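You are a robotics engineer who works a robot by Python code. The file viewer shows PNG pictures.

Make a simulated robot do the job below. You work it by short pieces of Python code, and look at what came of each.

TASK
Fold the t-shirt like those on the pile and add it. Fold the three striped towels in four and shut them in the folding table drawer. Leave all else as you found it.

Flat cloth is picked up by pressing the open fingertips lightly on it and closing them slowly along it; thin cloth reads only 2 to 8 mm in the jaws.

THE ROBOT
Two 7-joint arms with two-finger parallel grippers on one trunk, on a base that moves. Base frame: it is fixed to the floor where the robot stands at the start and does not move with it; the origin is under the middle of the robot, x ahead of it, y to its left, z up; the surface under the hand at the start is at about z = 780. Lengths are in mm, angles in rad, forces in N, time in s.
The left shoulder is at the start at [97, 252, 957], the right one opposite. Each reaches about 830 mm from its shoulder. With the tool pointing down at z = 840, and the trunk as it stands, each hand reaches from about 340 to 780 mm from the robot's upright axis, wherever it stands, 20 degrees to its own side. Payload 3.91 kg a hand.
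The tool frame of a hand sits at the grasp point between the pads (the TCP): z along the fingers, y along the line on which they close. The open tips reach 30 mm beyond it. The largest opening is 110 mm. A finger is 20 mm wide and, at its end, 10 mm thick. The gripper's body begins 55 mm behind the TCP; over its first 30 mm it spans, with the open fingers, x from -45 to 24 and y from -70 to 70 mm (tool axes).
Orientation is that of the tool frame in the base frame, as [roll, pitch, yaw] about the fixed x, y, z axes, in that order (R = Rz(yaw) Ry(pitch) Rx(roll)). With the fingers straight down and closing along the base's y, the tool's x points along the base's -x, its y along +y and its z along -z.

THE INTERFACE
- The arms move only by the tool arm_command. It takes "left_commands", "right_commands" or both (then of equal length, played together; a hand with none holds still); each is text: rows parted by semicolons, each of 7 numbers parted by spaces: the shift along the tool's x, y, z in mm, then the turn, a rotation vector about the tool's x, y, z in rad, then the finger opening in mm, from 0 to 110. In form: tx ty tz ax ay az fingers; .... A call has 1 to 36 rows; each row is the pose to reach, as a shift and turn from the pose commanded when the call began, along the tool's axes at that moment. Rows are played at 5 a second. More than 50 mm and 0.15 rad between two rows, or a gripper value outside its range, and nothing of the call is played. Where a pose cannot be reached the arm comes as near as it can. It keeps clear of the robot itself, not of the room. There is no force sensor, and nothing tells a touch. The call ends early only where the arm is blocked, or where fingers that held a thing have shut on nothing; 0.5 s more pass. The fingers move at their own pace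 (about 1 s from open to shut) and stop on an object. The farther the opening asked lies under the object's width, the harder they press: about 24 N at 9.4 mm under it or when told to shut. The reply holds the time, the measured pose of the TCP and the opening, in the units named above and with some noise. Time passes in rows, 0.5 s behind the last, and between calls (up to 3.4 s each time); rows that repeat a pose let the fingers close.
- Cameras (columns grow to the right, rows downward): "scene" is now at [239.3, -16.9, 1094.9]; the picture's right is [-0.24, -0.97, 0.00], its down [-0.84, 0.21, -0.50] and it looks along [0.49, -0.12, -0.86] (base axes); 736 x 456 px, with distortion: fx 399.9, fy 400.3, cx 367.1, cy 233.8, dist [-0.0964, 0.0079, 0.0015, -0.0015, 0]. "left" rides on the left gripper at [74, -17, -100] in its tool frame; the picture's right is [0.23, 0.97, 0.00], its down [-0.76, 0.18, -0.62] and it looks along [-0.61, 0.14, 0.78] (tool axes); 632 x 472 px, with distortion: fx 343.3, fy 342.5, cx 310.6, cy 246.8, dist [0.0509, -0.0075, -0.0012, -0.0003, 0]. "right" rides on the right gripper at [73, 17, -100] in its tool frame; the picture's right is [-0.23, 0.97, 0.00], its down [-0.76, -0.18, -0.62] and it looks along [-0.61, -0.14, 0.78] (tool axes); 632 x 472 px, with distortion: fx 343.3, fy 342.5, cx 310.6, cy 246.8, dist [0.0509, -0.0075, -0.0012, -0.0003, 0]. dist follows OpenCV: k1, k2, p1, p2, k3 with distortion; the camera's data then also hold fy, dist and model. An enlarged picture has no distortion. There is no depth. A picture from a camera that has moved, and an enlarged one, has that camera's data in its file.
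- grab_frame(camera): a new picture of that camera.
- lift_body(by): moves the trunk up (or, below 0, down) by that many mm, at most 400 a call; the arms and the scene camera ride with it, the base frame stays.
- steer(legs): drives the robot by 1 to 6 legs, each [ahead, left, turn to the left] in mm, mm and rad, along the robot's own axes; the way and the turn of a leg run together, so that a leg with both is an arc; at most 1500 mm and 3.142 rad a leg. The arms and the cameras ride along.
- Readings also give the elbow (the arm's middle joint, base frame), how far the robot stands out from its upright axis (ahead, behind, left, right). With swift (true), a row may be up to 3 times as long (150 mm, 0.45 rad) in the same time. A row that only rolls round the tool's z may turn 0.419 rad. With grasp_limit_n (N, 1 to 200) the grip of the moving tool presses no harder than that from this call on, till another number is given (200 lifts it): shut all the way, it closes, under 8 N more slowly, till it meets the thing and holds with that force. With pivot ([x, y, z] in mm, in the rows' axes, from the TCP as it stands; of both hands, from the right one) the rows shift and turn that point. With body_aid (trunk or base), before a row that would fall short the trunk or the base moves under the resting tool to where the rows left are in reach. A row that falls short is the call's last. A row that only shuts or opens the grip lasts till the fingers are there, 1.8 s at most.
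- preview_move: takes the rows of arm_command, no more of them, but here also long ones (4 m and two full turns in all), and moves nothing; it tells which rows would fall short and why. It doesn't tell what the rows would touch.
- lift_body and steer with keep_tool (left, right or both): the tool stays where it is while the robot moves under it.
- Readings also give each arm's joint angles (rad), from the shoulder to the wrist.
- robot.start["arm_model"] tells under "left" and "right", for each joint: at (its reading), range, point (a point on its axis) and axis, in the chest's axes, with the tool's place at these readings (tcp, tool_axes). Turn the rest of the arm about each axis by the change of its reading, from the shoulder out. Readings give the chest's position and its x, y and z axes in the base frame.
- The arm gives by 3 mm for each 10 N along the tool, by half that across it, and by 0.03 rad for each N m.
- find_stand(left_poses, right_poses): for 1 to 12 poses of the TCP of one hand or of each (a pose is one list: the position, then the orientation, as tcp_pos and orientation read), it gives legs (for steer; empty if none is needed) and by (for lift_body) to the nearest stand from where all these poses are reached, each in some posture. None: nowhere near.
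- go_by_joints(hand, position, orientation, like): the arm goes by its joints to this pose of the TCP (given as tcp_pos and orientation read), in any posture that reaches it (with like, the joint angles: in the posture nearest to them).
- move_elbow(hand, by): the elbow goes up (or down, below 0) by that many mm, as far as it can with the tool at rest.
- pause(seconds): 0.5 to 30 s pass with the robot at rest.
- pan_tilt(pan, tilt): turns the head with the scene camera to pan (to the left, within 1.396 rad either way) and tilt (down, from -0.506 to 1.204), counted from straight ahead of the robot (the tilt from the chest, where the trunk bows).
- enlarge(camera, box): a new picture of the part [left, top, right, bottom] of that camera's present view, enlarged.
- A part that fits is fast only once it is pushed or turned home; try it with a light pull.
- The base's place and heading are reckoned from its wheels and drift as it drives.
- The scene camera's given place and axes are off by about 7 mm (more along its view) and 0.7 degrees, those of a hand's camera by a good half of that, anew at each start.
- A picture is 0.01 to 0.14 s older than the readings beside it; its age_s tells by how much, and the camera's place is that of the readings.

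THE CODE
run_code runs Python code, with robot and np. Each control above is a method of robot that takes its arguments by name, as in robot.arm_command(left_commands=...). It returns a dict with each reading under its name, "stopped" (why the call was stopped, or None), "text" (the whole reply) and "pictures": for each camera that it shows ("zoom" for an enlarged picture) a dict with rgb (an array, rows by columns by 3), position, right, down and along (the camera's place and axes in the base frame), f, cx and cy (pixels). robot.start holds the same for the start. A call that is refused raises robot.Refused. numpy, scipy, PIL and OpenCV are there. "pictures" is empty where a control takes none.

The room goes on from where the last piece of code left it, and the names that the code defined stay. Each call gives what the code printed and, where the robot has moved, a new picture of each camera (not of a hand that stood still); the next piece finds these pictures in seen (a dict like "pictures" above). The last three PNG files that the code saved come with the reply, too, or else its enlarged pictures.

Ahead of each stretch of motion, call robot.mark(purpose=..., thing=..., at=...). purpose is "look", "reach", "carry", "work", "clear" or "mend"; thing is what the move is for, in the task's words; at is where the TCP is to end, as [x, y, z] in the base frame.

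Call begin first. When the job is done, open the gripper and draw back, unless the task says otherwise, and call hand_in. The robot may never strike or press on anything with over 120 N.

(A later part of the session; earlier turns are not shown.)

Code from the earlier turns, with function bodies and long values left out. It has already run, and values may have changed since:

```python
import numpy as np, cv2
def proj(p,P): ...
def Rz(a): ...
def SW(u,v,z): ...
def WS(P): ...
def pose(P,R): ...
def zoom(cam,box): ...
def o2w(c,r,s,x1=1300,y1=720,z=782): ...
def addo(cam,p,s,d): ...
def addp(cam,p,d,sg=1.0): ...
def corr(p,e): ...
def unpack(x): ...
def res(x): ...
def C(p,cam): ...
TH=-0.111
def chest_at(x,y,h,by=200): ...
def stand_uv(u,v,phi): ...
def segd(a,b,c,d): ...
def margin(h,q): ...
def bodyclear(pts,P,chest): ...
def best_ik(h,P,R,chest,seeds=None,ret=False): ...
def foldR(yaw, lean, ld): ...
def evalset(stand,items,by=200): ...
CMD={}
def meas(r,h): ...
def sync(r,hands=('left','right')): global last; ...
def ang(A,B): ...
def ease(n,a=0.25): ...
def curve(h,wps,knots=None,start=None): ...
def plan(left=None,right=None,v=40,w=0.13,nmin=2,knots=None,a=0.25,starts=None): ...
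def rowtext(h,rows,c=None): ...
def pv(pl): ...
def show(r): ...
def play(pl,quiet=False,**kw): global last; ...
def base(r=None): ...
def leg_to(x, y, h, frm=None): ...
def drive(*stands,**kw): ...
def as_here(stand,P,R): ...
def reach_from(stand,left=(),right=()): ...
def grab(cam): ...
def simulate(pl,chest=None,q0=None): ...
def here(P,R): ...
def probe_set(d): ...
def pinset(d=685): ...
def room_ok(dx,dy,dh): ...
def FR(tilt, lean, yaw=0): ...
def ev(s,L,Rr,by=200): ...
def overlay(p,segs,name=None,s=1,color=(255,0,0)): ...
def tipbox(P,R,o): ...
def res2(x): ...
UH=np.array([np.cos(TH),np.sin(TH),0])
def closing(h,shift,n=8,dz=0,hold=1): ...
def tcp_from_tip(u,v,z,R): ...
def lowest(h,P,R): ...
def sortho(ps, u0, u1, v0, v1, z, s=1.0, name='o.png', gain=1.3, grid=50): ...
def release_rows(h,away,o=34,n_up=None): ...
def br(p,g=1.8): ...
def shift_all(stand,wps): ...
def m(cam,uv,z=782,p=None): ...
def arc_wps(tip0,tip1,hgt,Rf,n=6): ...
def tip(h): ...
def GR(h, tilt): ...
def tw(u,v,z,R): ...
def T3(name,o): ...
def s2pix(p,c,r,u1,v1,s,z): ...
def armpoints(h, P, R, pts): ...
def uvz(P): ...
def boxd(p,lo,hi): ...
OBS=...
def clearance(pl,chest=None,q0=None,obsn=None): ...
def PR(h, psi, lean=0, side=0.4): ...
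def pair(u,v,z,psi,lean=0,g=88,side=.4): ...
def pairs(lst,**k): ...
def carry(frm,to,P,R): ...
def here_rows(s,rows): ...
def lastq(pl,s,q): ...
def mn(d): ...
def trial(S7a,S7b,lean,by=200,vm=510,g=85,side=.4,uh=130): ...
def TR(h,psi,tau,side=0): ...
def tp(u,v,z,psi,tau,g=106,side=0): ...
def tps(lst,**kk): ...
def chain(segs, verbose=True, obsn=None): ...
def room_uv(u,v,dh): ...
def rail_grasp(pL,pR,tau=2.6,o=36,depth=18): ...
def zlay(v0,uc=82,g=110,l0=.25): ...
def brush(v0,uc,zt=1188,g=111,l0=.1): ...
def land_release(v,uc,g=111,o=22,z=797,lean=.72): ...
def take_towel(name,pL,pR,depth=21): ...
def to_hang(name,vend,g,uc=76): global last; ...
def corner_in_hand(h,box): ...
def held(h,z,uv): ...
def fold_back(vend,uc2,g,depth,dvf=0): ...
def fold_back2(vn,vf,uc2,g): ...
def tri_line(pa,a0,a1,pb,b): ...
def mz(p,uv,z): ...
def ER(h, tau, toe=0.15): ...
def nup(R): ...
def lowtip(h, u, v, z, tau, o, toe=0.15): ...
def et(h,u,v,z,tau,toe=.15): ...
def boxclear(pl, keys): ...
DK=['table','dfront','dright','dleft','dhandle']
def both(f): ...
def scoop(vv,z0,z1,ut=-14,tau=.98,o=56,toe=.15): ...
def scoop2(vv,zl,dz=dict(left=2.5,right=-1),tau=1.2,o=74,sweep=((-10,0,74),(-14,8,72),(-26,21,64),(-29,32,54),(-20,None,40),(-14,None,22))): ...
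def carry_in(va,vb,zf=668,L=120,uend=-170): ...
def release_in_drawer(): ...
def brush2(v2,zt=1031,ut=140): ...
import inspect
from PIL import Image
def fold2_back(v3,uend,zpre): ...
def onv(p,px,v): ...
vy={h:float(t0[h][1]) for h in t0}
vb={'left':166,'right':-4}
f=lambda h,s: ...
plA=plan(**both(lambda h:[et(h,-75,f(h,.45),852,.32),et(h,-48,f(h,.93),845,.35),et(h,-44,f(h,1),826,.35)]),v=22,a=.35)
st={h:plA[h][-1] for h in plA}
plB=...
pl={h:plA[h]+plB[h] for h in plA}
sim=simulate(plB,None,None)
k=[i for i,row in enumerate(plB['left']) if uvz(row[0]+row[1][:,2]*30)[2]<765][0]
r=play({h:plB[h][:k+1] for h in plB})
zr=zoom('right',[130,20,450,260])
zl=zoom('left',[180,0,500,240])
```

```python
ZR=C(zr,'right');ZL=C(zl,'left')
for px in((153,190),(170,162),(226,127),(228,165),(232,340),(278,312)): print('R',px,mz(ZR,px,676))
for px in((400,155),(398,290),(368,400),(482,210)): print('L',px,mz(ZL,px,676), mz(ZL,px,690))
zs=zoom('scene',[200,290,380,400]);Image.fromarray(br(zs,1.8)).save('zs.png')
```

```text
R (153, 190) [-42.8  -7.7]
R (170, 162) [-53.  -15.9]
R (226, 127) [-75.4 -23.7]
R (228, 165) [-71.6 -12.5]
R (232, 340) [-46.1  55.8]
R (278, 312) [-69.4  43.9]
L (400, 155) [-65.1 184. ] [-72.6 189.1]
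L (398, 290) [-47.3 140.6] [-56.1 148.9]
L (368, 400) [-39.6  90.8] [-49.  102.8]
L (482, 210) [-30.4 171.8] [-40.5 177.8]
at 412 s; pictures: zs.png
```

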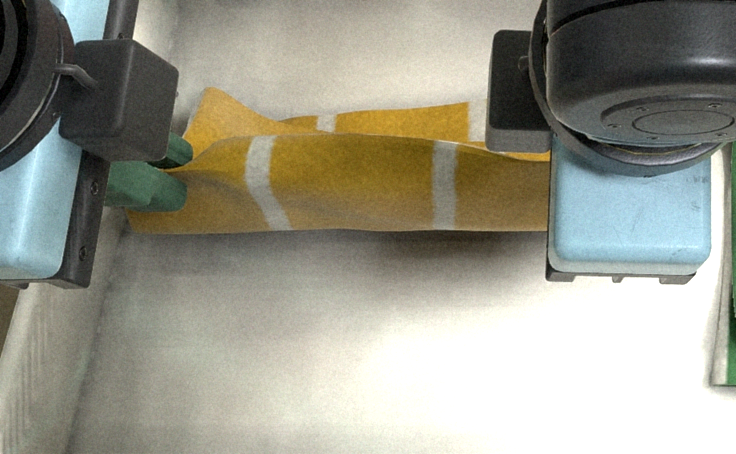

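```python
plC=plan(**both(lambda h:[et(h,-148,vb[h],730,.18),et(h,-174,vb[h],699,.1)]),v=15,a=.25)
print(pv(plC),boxclear(plC,DK))
r=play(plC)
print(uvz(np.array(r['left_elbow'])))
zr=zoom('right',[100,20,450,280]);Image.fromarray(br(zr,1.3)).save('zr.png')
zl=zoom('left',[200,20,550,280]);Image.fromarray(br(zl,1.3)).save('zl.png')
```

```text
every row is in reach {'l:dfront': 19, 'r:dfront': 19}
t=414.2 | left [314.2 157.9 728.3] err [-0.2 -0.6 -0.2] rot 0.004 open 4.4 | right [294.3 -19.2 729. ] err [-0.3  0.1  0.5] rot 0.002 open 3.1 
[-312.2  441.6 1065.9]
at 414 s; pictures: scene, right, left, zr.png, zl.png
```

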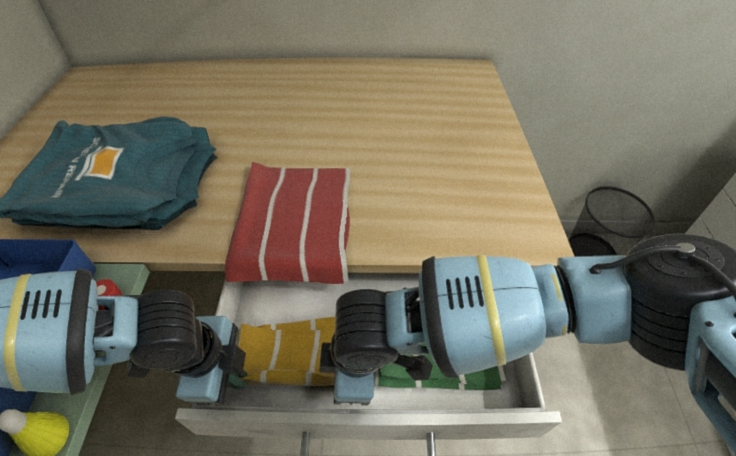

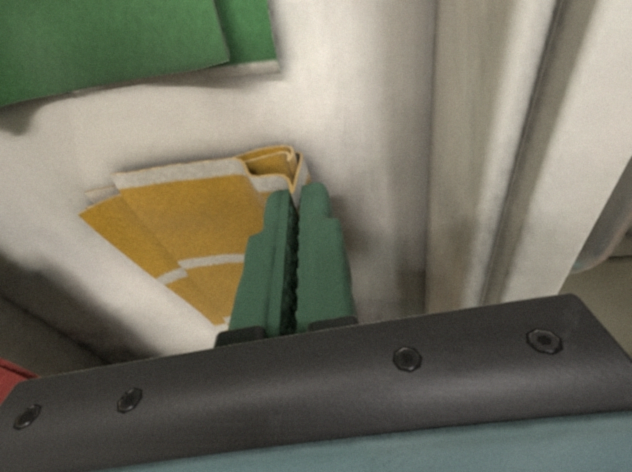

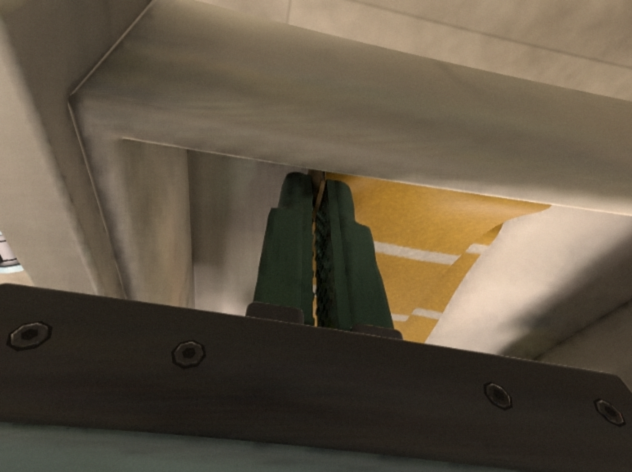

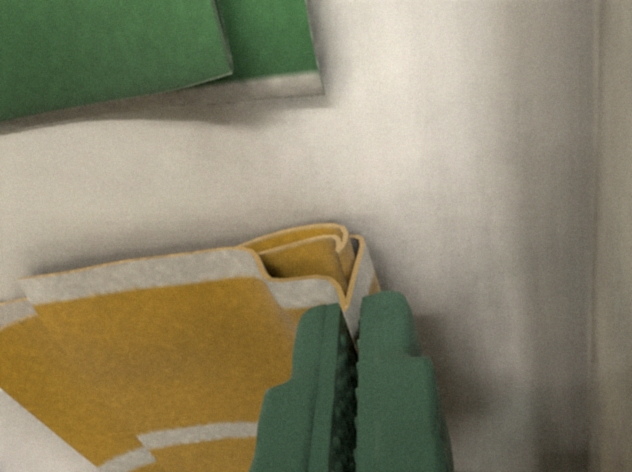

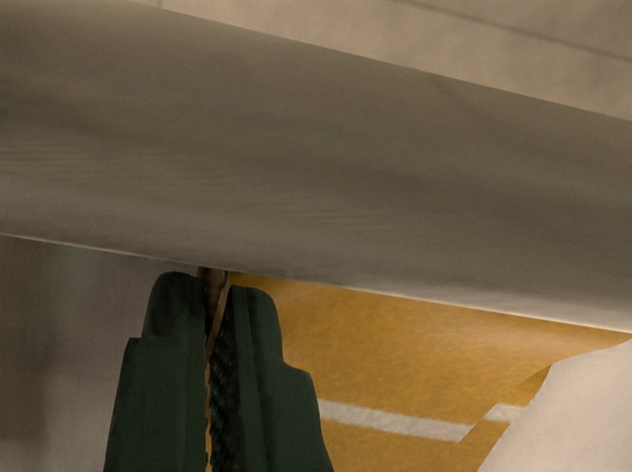

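```python
pl=release_in_drawer()
for h in pl: pl[h].append([CMD[h][0]+UH*-14+[0,0,75],CMD[h][1],40])
print(pv(pl),boxclear(pl,DK))
robot.mark(purpose='clear',thing='yellow striped towel',at=[float(x) for x in pl['left'][-1][0]])
r=play(pl)
zs=zoom('scene',[200,280,400,410]);Image.fromarray(br(zs,1.6)).save('zs.png')
zr=zoom('right',[80,20,430,280]);Image.fromarray(br(zr,1.3)).save('zr.png')
zl=zoom('left',[200,20,550,280]);Image.fromarray(br(zl,1.3)).save('zl.png')
```

```text
every row is in reach {'l:dfront': 5, 'r:dfront': 5}
t=415.7 | left [300.4 160.2 803.1] err [-0.1  0.1 -0.4] rot 0.004 open 40.5 | right [279.9 -18.  803.8] err [-0.8 -0.2  0.3] rot 0.005 open 39.8
at 416 s; pictures: scene, right, left, zs.png, zr.png, zl.png
```

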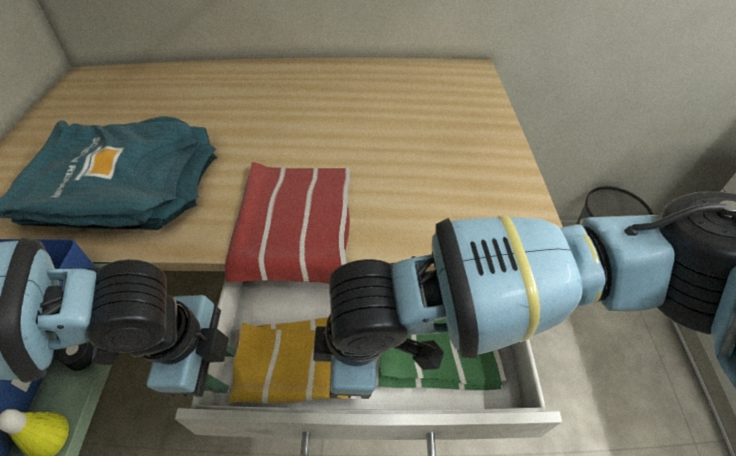

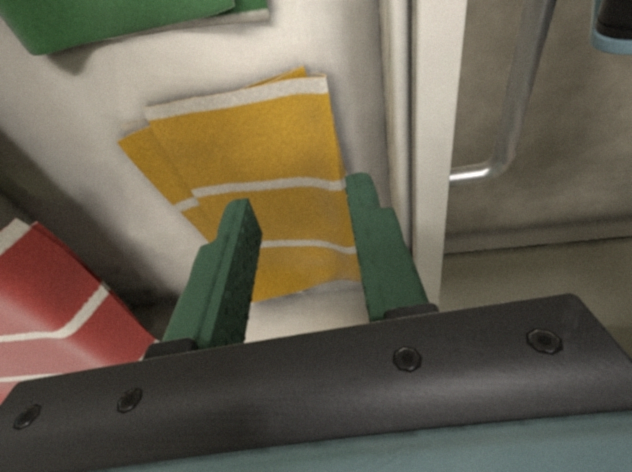

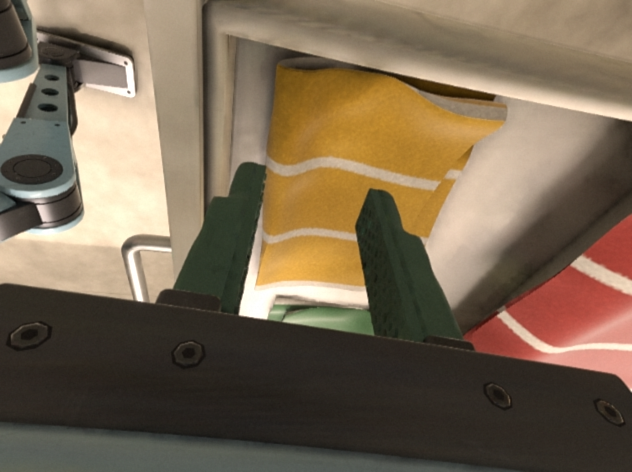

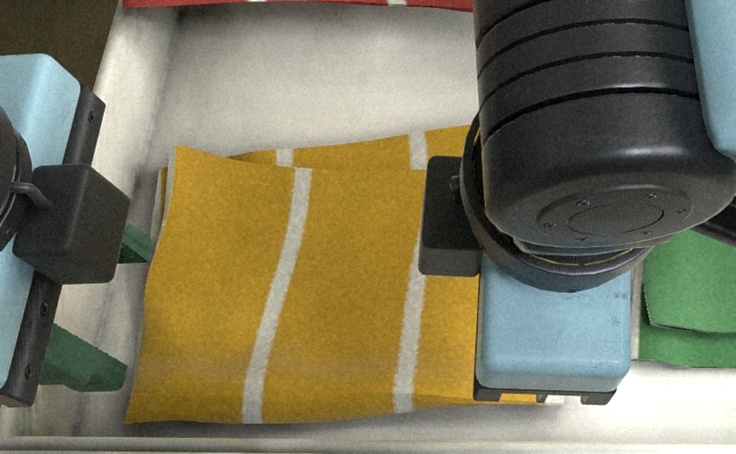

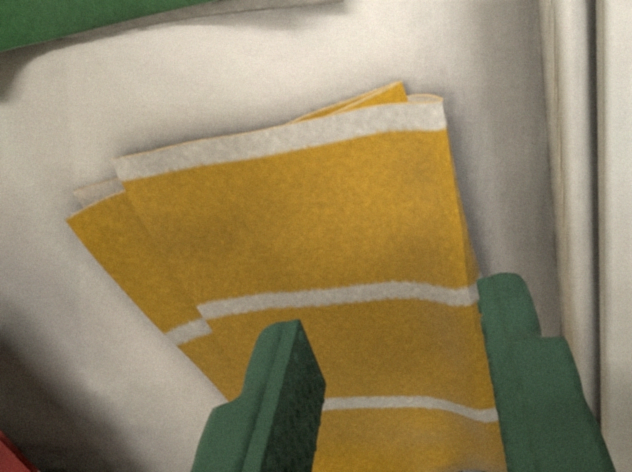

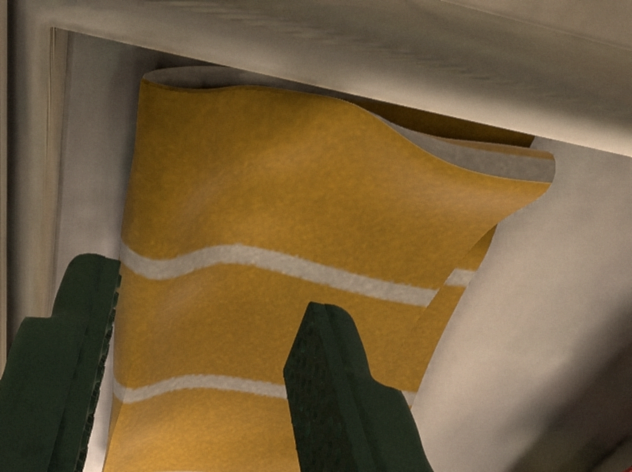

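```python
ZR=C(zr,'right');ZL=C(zl,'left');ZS=C(zs,'scene')
for nm,px,z in(('2nd',(67,217),677),('bottom',(73,189),673),('top',(114,158),679),('inner fold',(402,82),682),('outer fold',(443,97),682)): print('R',nm,mz(ZR,px,z))
for nm,px,z in(('top far',(176,147),690),('bottom far',(160,167),674),('near',(125,421),685),('top s1',(303,168),680),('2nd s1',(285,150),678),('near s1',(252,423),685),('top s2',(420,169),680),('2nd s2',(416,134),678),('near s2',(403,412),685)): print('S',nm,mz(ZS,px,z))
T3('L top far',[(ZS,176,147),(ZL,552,182)]);T3('L near',[(ZS,125,421),(ZL,141,80)])
```

```text
R 2nd [-49.1  -2.7]
R bottom [-55.7 -11. ]
R top [-82.5 -21.1]
R inner fold [-187.9  -26.2]
R outer fold [-199.4  -19.3]
S top far [-70.8 186.3]
S bottom far [-74. 198.]
S near [-206.5  182.4]
S top s1 [-77.5 120.8]
S 2nd s1 [-66.1 132.4]
S near s1 [-207.2  124. ]
S top s2 [-77.9  59.5]
S 2nd s2 [-56.5  63.8]
S near s2 [-202.1   55.4]
L top far [-73.9 183.5] 702 [3.0, 3.0]
L near [-204.4  182.1] 684 [1.9, 1.9]
at 416 s; pictures: none, as the robot has not moved
```

```python
import types
fn=[k for k,v in globals().items() if isinstance(v,types.FunctionType)]
print(fn)
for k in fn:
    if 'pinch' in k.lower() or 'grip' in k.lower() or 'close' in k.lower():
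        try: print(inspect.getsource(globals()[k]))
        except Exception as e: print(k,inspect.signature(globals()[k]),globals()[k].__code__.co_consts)
```

```text
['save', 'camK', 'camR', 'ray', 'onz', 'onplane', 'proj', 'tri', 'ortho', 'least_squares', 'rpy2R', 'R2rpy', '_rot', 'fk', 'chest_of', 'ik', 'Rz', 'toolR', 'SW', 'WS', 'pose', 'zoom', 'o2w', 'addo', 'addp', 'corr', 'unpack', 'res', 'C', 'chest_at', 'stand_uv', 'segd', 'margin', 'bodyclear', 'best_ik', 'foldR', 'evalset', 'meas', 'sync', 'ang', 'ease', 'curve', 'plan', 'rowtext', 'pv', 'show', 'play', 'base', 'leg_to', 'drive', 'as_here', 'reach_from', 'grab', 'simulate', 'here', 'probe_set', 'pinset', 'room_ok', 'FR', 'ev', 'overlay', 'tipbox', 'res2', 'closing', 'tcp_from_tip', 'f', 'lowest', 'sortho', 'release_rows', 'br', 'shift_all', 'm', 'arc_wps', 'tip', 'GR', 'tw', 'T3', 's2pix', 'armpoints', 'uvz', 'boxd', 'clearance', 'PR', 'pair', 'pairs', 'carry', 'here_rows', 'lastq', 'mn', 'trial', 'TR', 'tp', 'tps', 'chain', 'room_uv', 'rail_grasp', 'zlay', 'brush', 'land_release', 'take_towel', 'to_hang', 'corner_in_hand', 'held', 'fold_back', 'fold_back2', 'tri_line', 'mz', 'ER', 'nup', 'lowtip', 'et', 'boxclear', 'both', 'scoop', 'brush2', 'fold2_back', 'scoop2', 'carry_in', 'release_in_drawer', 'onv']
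at 416 s; pictures: none, as the robot has not moved
```

```python
zs=zoom('scene',[200,150,380,295]);Image.fromarray(br(zs,1.3)).save('zs.png')
ps=grab('scene')
sortho([ps],-80,300,-60,280,782,2.4,name='o.png')
```

```text
at 416 s; pictures: zs.png, o.png
```

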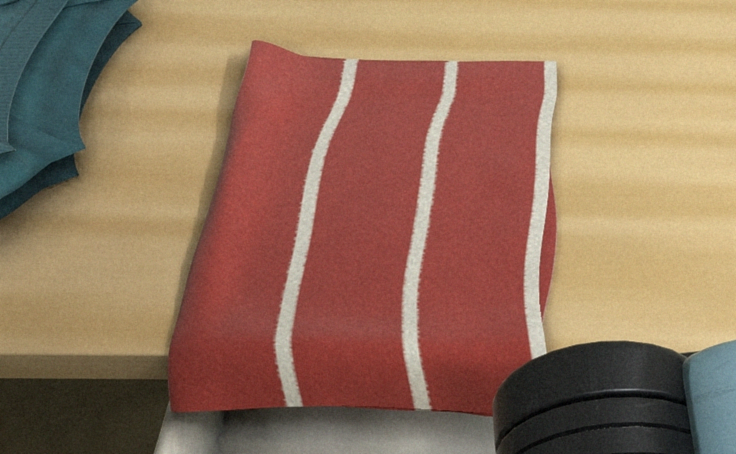

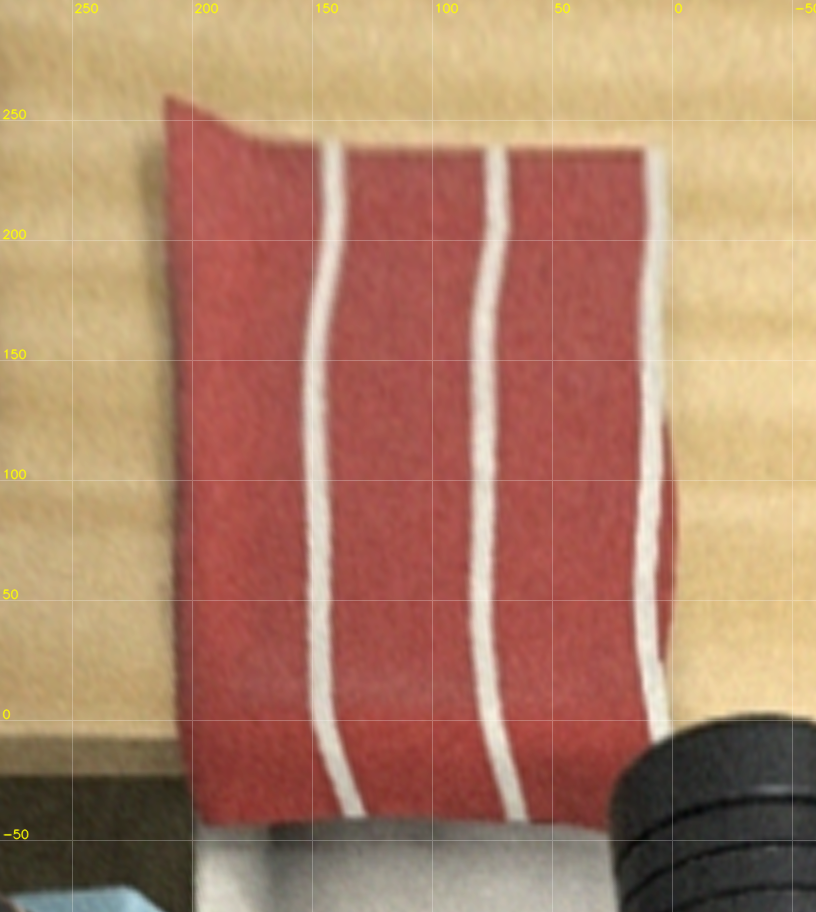

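```python
pL=grab('left');pR=grab('right');ps=grab('scene')
T3('red near right corner (top layer)',[(pR,17,219),(pL,0,0)]) if False else None
print(OBS.keys())
vr={'left':184,'right':11}
pl=plan(**both(lambda h:[et(h,-110,(vb[h]+vr[h])/2,838,.1)+(46,),et(h,20,vr[h],850,.04)+(52,),et(h,98,vr[h],812,0)+(54,)]),v=32,a=.3)
print(pv(pl),len(pl['left']),boxclear(pl,DK),mn(clearance(pl)))
Image.fromarray(br(pR,1.2)).save('r.png');Image.fromarray(br(pL,1.2)).save('l.png')
```

```text
dict_keys(['wall', 'case', 'lid', 'plain', 'pile', 'table', 'dfront', 'dright', 'dleft', 'dhandle', 'shuttle', 'side'])
right hand would fall short: row 11, 12, 13, 14 (row 11: the arm is stretched; short by 17.0 mm and 0.0 rad; no clear posture reaches the last pose from here; it does with the base 100.0 mm ahead and 0.0 to the left and the trunk moved by -150.0; with body_aid the robot looks for a place from which the rows are in reach) 14 {} {'l:pile': 41, 'l:table': 25, 'l:dfront': 41, 'l:dleft': 47, 'l:shuttle': 78, 'l:side': 79, 'r:table': 25, 'r:dfront': 41, 'r:dhandle': 82, 'r:ik': 57}
at 416 s; pictures: scene, r.png, l.png
```

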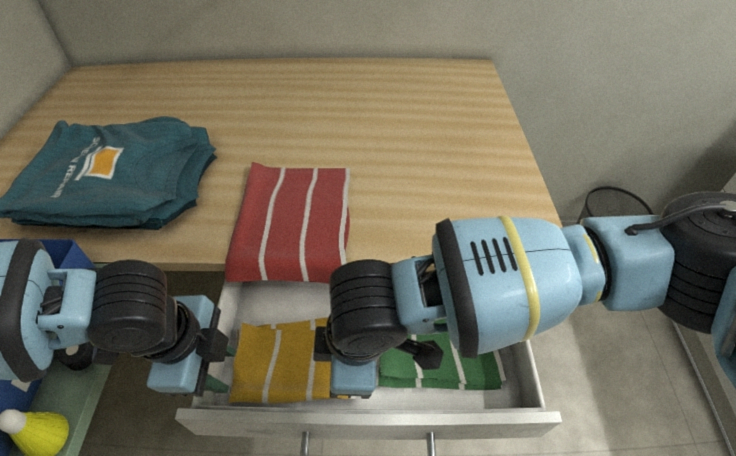

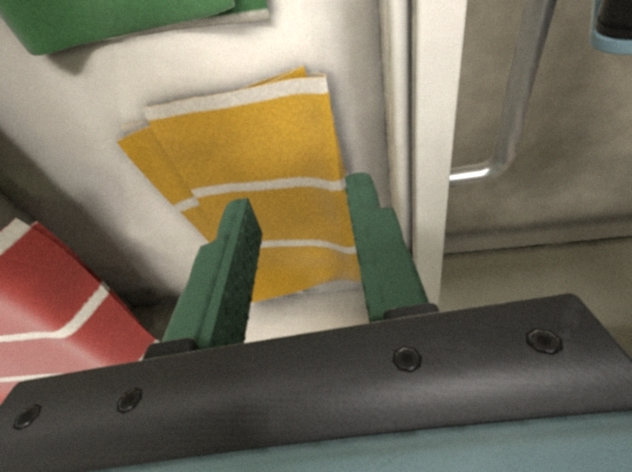

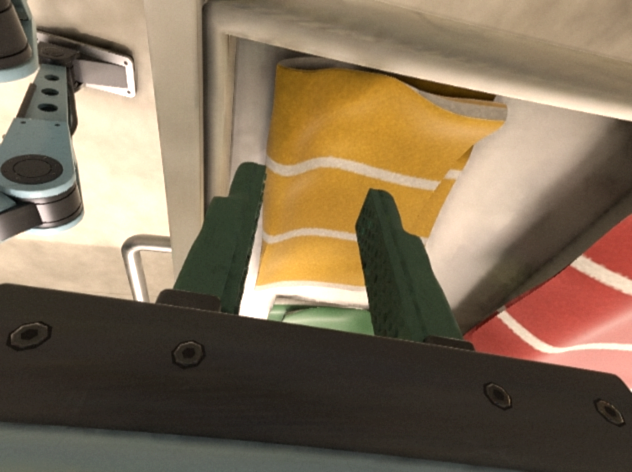

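```python
for v in(-46,0,30,60):
    print(v,'knee',onv(pL,(28,166),v),'knee front',onv(pL,(80,205),v),'ankle',onv(pL,(52,70),v),'top thing',onv(pL,(36,50),v), 'plate',onv(pL,(133,75),v))
print(robot.start['text'][:1500])
for toe in(.15,.3,.45):
    L=[pose(*et('left',98,184,z,0,.15)) for z in(783,812)];Rr=[pose(*et('right',98,11,z,0,toe)) for z in(779,812)]
    print(toe,robot.find_stand(left_poses=L,right_poses=Rr)['text'][:200])
```

```text
-46 knee [-450.   -46.   520.2] knee front [-381.6  -46.   573.9] ankle [-511.4  -46.   283. ] top thing [-552.8  -46.   227.7] plate [-408.5  -46.   242.1]
0 knee [-414.    -0.   576.1] knee front [-356.1   -0.   621.5] ankle [-466.     0.   375.3] top thing [-501.     0.   328.5] plate [-378.9    0.   340.8]
30 knee [-390.5   30.   612.5] knee front [-339.5   30.   652.6] ankle [-436.3   30.   435.6] top thing [-467.2   30.   394.3] plate [-359.6   30.   405.1]
60 knee [-367.   60.  649.] knee front [-322.9   60.   683.6] ankle [-406.7   60.   495.8] top thing [-433.4   60.   460.1] plate [-340.3   60.   469.5]
time_s: 0.0
left_tcp_pos: [575.1, 212.0, 925.4]
left_orientation: [-3.136, 0.007, -3.138]
left_opening: 110.0
left_joint angles: [2.649, 0.648, -1.712, 1.531, 1.894, -1.686, 0.883]
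left_elbow: [357.9, 429.0, 1068.0]
right_tcp_pos: [526.9, -333.2, 932.9]
right_orientation: [3.136, 0.0, 3.136]
right_opening: 110.0
right_joint angles: [2.721, 0.981, -1.733, 1.7, 1.876, -1.773, 0.735]
right_elbow: [285.1, -512.1, 1051.1]
trunk travel left (down, up): [-216.0, 298.0]
robot x, y, heading: [0.5, -1.6, -0.005]
stands out: [630.0, 320.0, 500.0, 580.0]
chest position: [81.3, 0.1, 969.7]
chest axes: [[0.7875, 0.0, -0.6163], [0.0, 1.0, 0.0], [0.6163, 0.0, 0.7875]]
head pan, tilt: [-0.241, 1.044]
0.15 legs: [[150.0, 75.0, 0.0]]
by: -100.0
0.3 legs: [[150.0, 75.0, 0.0]]
by: -100.0
0.45 legs: [[150.0, 0.0, 0.0]]
by: -100.0
at 416 s; pictures: scene
```

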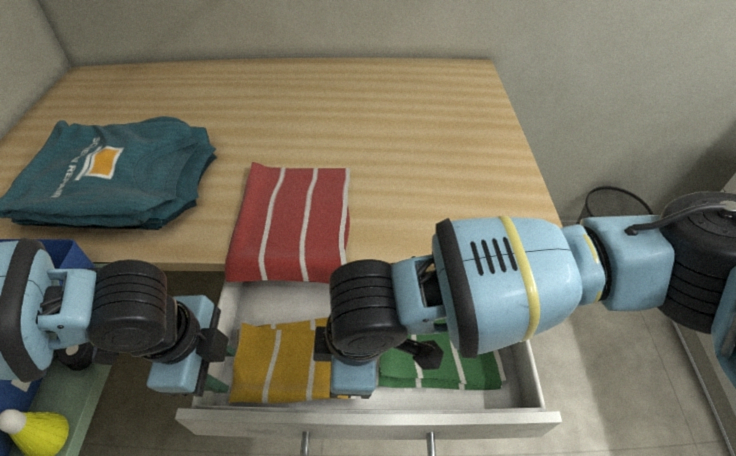

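```python
b=base();print(b,WS(np.array([b[0],b[1]])))
for du,dv,phi,by in((60,0,0,200),(75,0,0,200),(60,20,.05,200),(75,20,.05,200),(90,20,.05,200),(60,20,.05,140),(40,20,.05,100),(0,0,0,50),(0,0,0,0)):
    s=stand_uv(-588+du,-46+dv,phi);ch=chest_at(*s,by=by);out=[]
    for h,v,toe in(('left',184,.15),('right',11,.15),('right',11,.3),('right',11,.45)):
        bi=best_ik(h,*et(h,98,v,780,0,toe),ch)
        out.append(None if bi is None else (round(float(bi[0]),2),round(float(bi[1][3]),2)))
    print(du,dv,phi,by,out)
```

```text
[-118.   -11.4   -0.1] [-587.9  -46.3]
60 0 0 200 [(0.73, 1.03), None, (0.15, 0.45), (0.3, 0.6)]
75 0 0 200 [(0.77, 1.13), (0.19, 0.49), (0.32, 0.67), (0.42, 0.77)]
60 20 0.05 200 [(0.63, 0.93), (0.32, 0.62), (0.44, 0.75), (0.52, 0.82)]
75 20 0.05 200 [(0.75, 1.05), (0.4, 0.78), (0.5, 0.89), (0.58, 0.95)]
90 20 0.05 200 [(0.77, 1.15), (0.45, 0.91), (0.54, 1.0), (0.62, 1.05)]
60 20 0.05 140 [(0.73, 1.11), (0.43, 0.87), (0.53, 0.97), (0.62, 1.03)]
40 20 0.05 100 [(0.65, 1.06), (0.41, 0.81), (0.52, 0.92), (0.6, 0.99)]
0 0 0 50 [(0.54, 0.93), None, None, (0.18, 0.48)]
0 0 0 0 [(0.45, 1.0), None, (0.12, 0.42), (0.33, 0.63)]
at 416 s; pictures: none, as the robot has not moved
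```

```python
s=stand_uv(-523,-36,.06);ch=chest_at(*s,by=200)
for h,v,toe in(('left',184,.15),('right',11,.15),('right',11,.25)):
    bi=best_ik(h,*et(h,98,v,780,0,toe),ch);print(h,toe,None if bi is None else (round(float(bi[0]),2),round(float(bi[1][3]),2)))
robot.mark(purpose='reach',thing='red striped towel',at=[float(x) for x in et('right',98,11,780,0,.2)[0]])
drive(s)
print(WS(np.array(base()[:2])),base()[2]-TH,uvz(tip('left')),uvz(tip('right')))
ps=grab('scene')
sortho([ps],-300,300,-320,320,780,1.5,name='o.png')
```

```text
left 0.15 (0.65, 0.95)
right 0.15 (0.34, 0.66)
right 0.25 (0.42, 0.75)
base [-55.0, -4.8, -0.052] wanted [-52.369, -8.345, -0.051] None []
[-526.   -32.8] 0.059000000000000004 [-137.2  201.9  772.8] [-127.4   31.7  773.8]
at 417 s; pictures: scene, right, left, o.png
```

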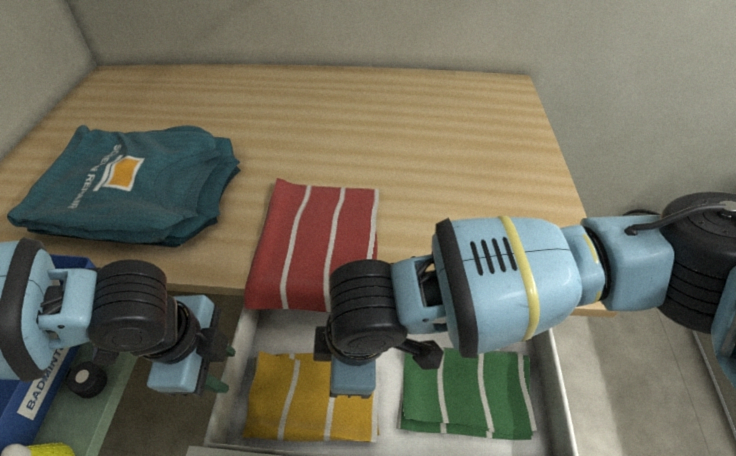

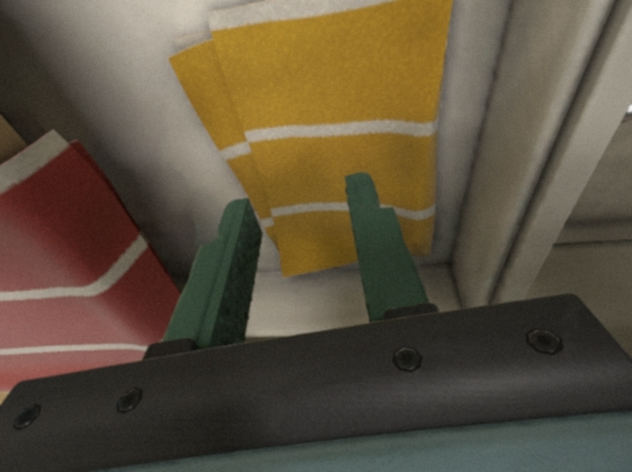

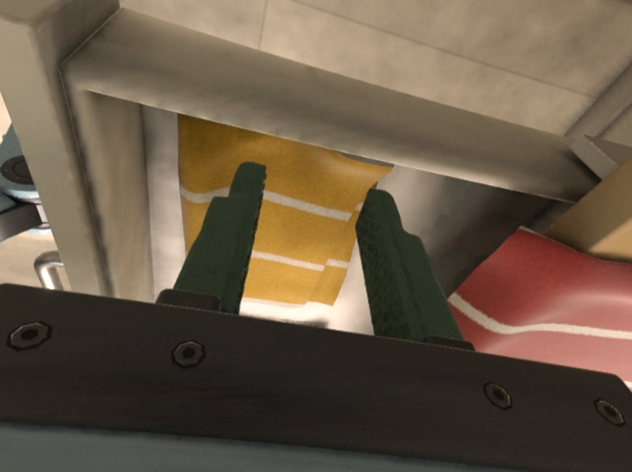

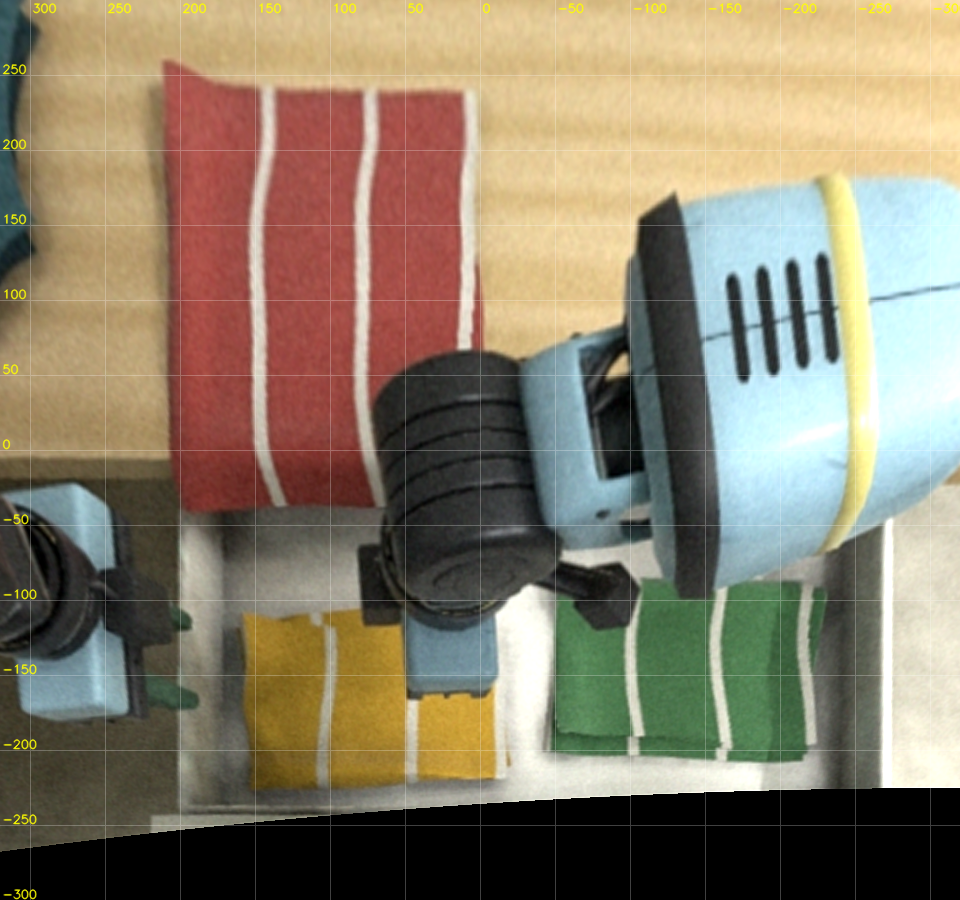

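```python
pR3=grab('right');pL3=grab('left')
T3('top corner',[(pR,17,219),(pR3,53,130)]);T3('lower corner',[(pR,38,222),(pR3,78,141)])
T3('stripe2 end',[(pR,104,285),(pR3,143,238)])
T3('stripe1 end',[(pL,503,310),(pL3,451,296)])
print('far',[mz(ps,px,782) for px in((378,189),(343,187),(309,185))])
t0={h:uvz(tip(h)) for h in CMD}
vr={'left':184,'right':11}
pl=plan(**both(lambda h:[et(h,-85,(t0[h][1]+vr[h])/2,832,.08)+(46,),et(h,25,vr[h],846,.03)+(52,),et(h,98,vr[h],808,0)+(54,)]),v=30,a=.3)
print(pv(pl),len(pl['left']),boxclear(pl,DK),mn(clearance(pl)))
```

```text
top corner [-25.6  -5.3] 754 [0.4, 0.4]
lower corner [-26.9   3.4] 748 [0.1, 0.1]
stripe2 end [-21.   67.7] 747 [0.4, 0.4]
stripe1 end [44.1 42.7] 713 [23.2, 23.2]
far [array([236.4,   3.2]), array([237.7,  72.4]), array([239.4, 140.5])]
every row is in reach 13 {} {'l:pile': 37, 'l:table': 21, 'l:dfront': 82, 'l:dleft': 31, 'l:shuttle': 84, 'l:side': 62, 'r:table': 21}
at 417 s; pictures: scene
```

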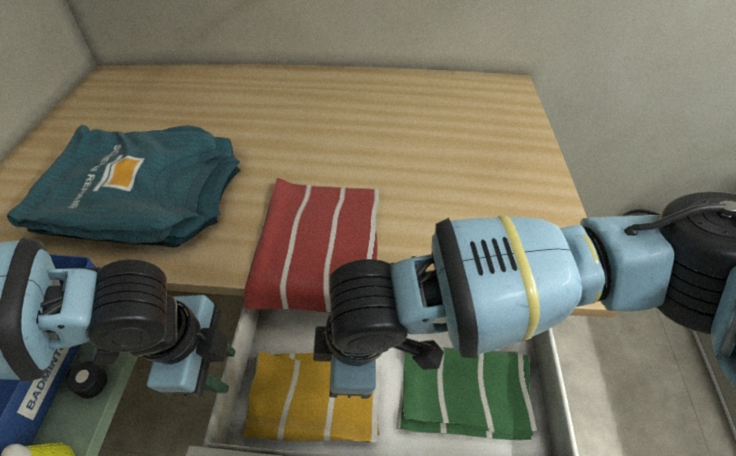

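```python
pl=plan(**both(lambda h:[et(h,-85,(t0[h][1]+vr[h])/2,832,.08)+(46,),et(h,25,vr[h],848,.03)+(52,),et(h,96,vr[h],813,0)+(54,)]),v=30,a=.3)
robot.mark(purpose='reach',thing='red striped towel',at=[float(x) for x in pl['right'][-1][0]])
r=play(pl)
print(uvz(np.array(r['left_elbow'])),uvz(np.array(r['right_elbow'])))
pR4=grab('right');pL4=grab('left')
def marks(p,pts,name,g=1.2,s=2):
    import cv2
    im=cv2.resize(br(p,g),None,fx=s,fy=s,interpolation=cv2.INTER_CUBIC)
    for P in pts:
        q=np.array(proj(p,P)).reshape(-1)[:2]*s+(s-1)/2
        cv2.drawMarker(im,(int(round(q[0])),int(round(q[1]))),(0,255,255),cv2.MARKER_CROSS,10,1)
    Image.fromarray(im).save(name)
marks(pR4,[SW(u,v,780) for u in(69,96,123) for v in(-9,1,11,21)],'r.png')
marks(pL4,[SW(u,v,784) for u in(69,96,123) for v in(174,184,194,204)],'l.png')
```

```text
t=420.2 | left [586.7 146.5 843.2] err [-1.   0.3  0.5] rot 0.006 open 52.7 | right [566.8 -34.5 842.9] err [-0.7  0.2  0.2] rot 0.006 open 53.4 
[-177.4  342.9 1102.9] [-133.7 -221.7 1085.1]
at 420 s; pictures: scene, right, left, r.png, l.png
```

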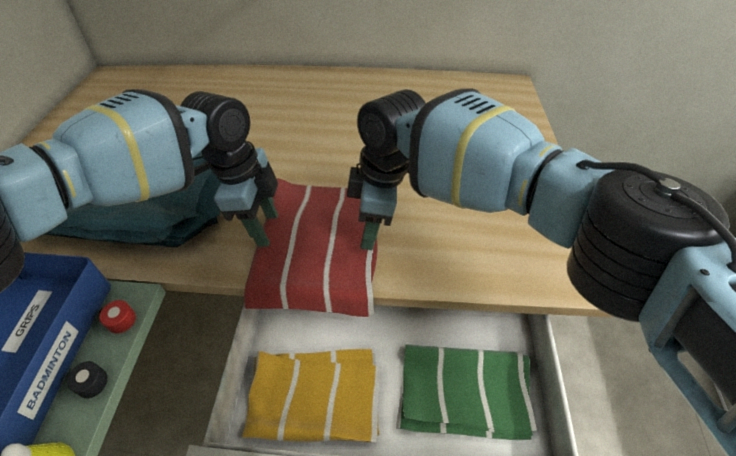

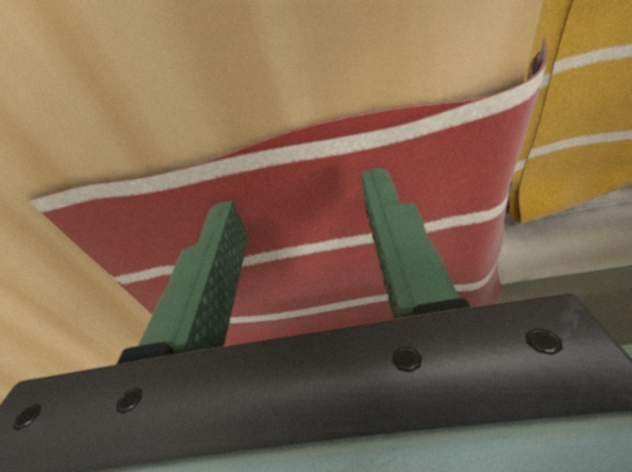

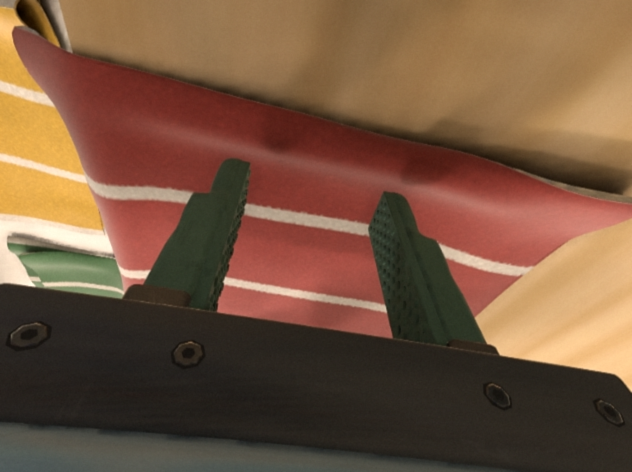

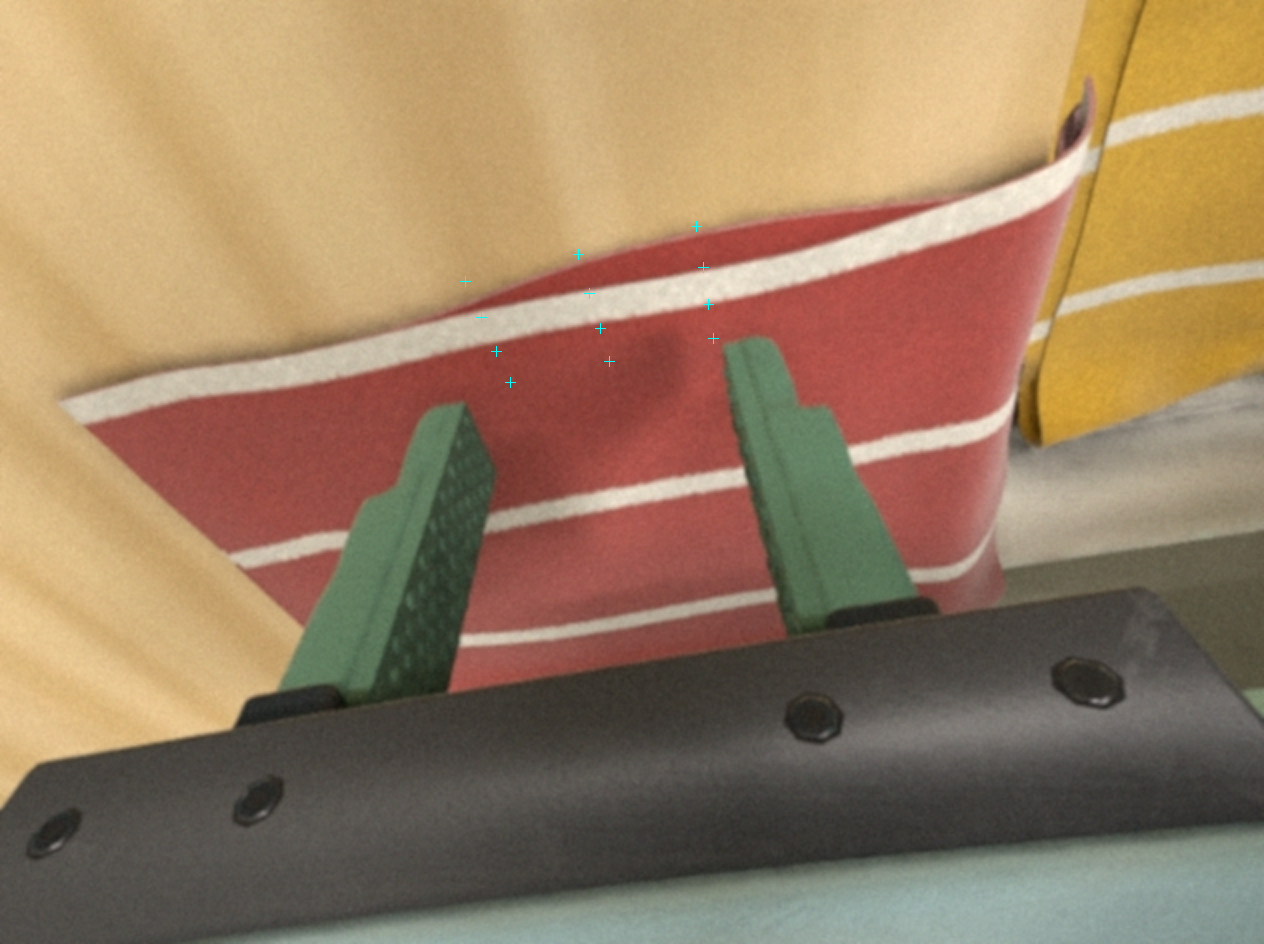

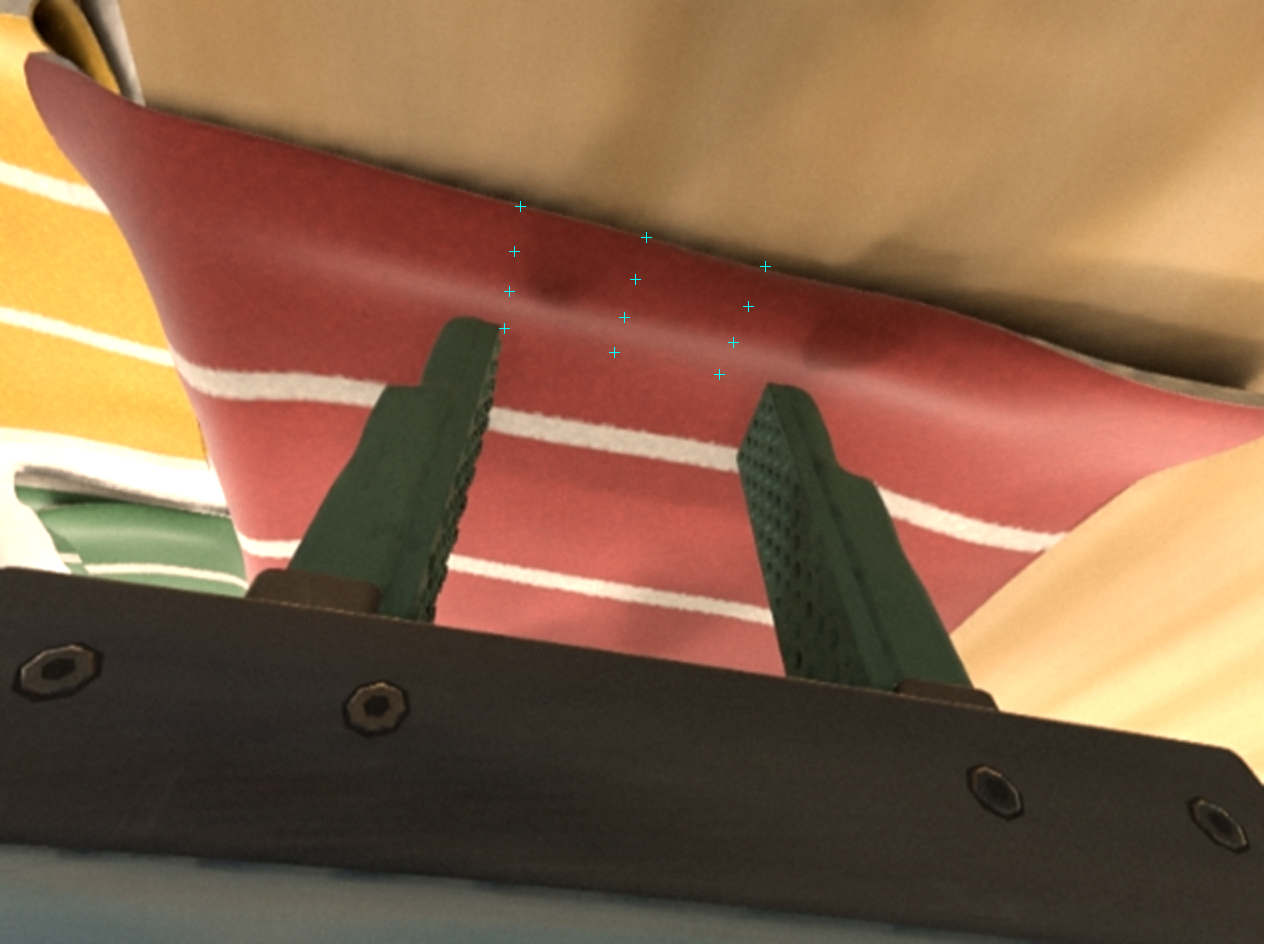

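```python
print('R far',mz(pR4,(30,201),781),mz(pR4,(117,280),781),'edge',mz(pR4,(526,79),778), 'L far',mz(pL4,(531,270),785),'edge',mz(pL4,(72,51),781.5))
T3('s2 far',[(pR4,117,280),(ps,343,187)]);T3('corner far',[(pR4,30,201),(ps,378,189)]);T3('s1 far',[(pL4,531,270),(ps,309,185)])
T3('top corner',[(pR4,545,38),(pR3,53,130)])
vr={'left':184,'right':8}
zt={'left':784,'right':780}
pl={h:[list(et(h,96,vr[h],zt[h]+dz,0))+[54] for dz in(20,8,2,0)] for h in vr}
print(pv(pl))
```

```text
R far [234.5  -0.9] [234.7  68. ] edge [-5.3 -3.3] L far [244.9 140.8] edge [ -2.1 203.8]
s2 far [240.9  73. ] 777 [1.4, 1.4]
corner far [243.7   3.5] 774 [0.9, 0.9]
s1 far [242.5 141. ] 783 [3.0, 3.0]
top corner [-23.6  -5.4] 752 [0.7, 0.7]
every row is in reach
at 420 s; pictures: scene
```

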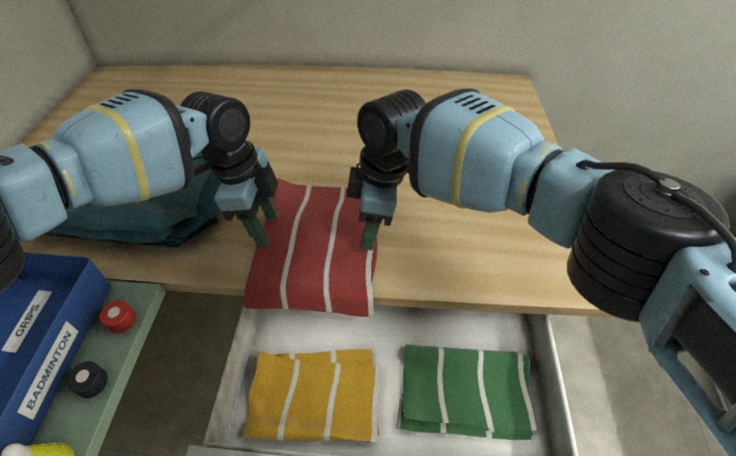

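```python
ur={'left':101,'right':97.5}
pl={h:[list(et(h,ur[h],vr[h],zt[h]+dz,0))+[54] for dz in(20,8,2,0)] for h in vr}
robot.mark(purpose='reach',thing='red striped towel',at=[float(x) for x in pl['right'][-1][0]])
r=play(pl)
zr=zoom('right',[170,90,450,300]);Image.fromarray(br(zr,1.3)).save('zr.png')
zl=zoom('left',[180,80,460,290]);Image.fromarray(br(zl,1.3)).save('zl.png')
```

```text
t=421.3 | left [591.7 145.6 817.1] err [-1.  -0.   3.4] rot 0.008 open 52.5 | right [568.1 -38.1 811.3] err [-0.6 -0.3  1.6] rot 0.007 open 53.4
at 421 s; pictures: scene, right, left, zr.png, zl.png
```

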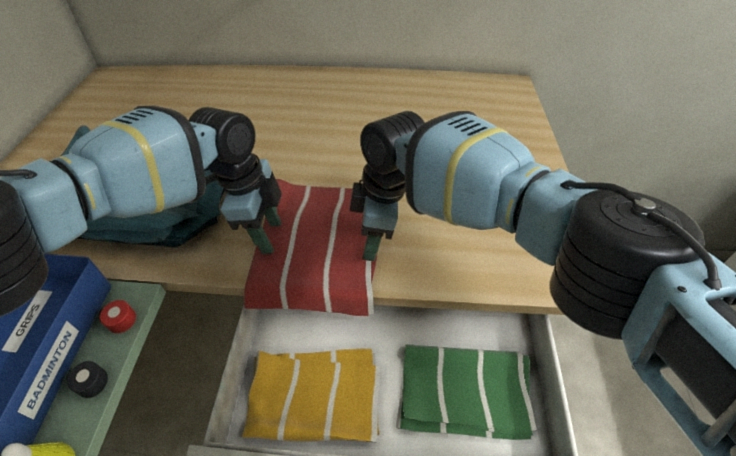

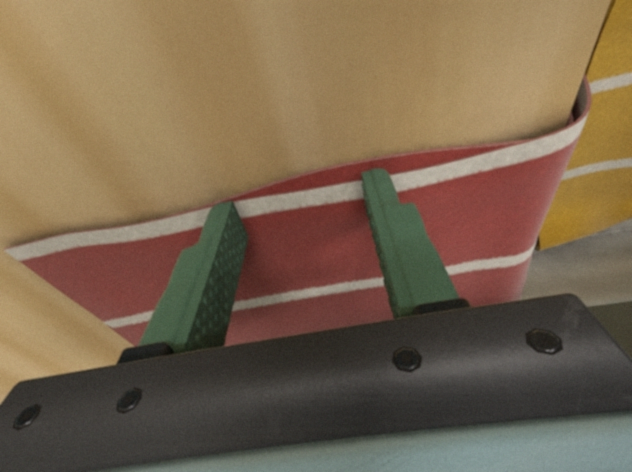

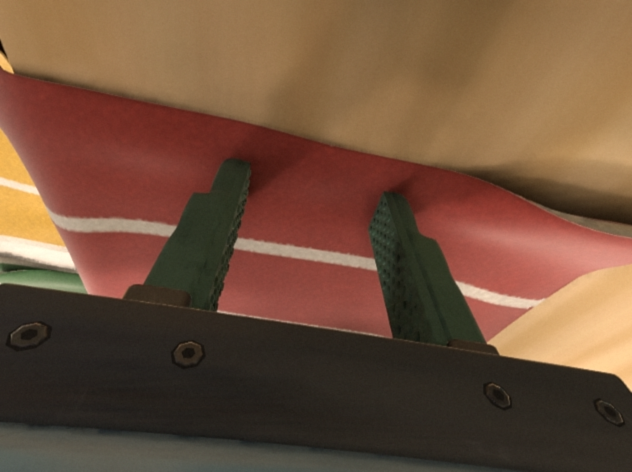

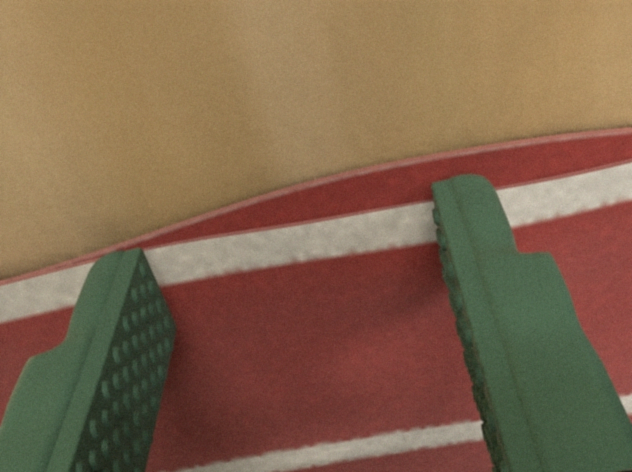

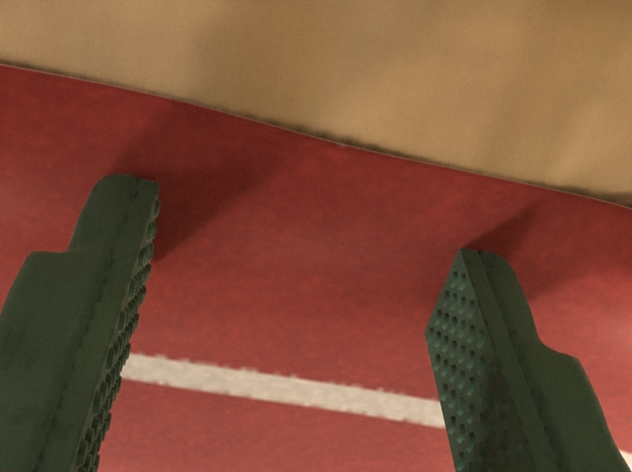

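```python
pl={'left':closing('left',[0,0,0],n=8,dz=1.0,hold=2),'right':closing('right',[0,0,0],n=8,dz=-0.3,hold=2)}
robot.mark(purpose='work',thing='red striped towel',at=[float(x) for x in pl['right'][-1][0]])
r=play(pl)
zr=zoom('right',[170,90,450,300]);Image.fromarray(br(zr,1.3)).save('zr.png')
zl=zoom('left',[180,80,460,290]);Image.fromarray(br(zl,1.3)).save('zl.png')
```

```text
t=429.8 | left [592.2 145.6 817.1] err [-0.5 -0.   2.4] rot 0.007 open 2.2 | right [568.2 -37.2 811.3] err [-0.5  0.6  1.9] rot 0.007 open 4.6
at 430 s; pictures: scene, right, left, zr.png, zl.png
```

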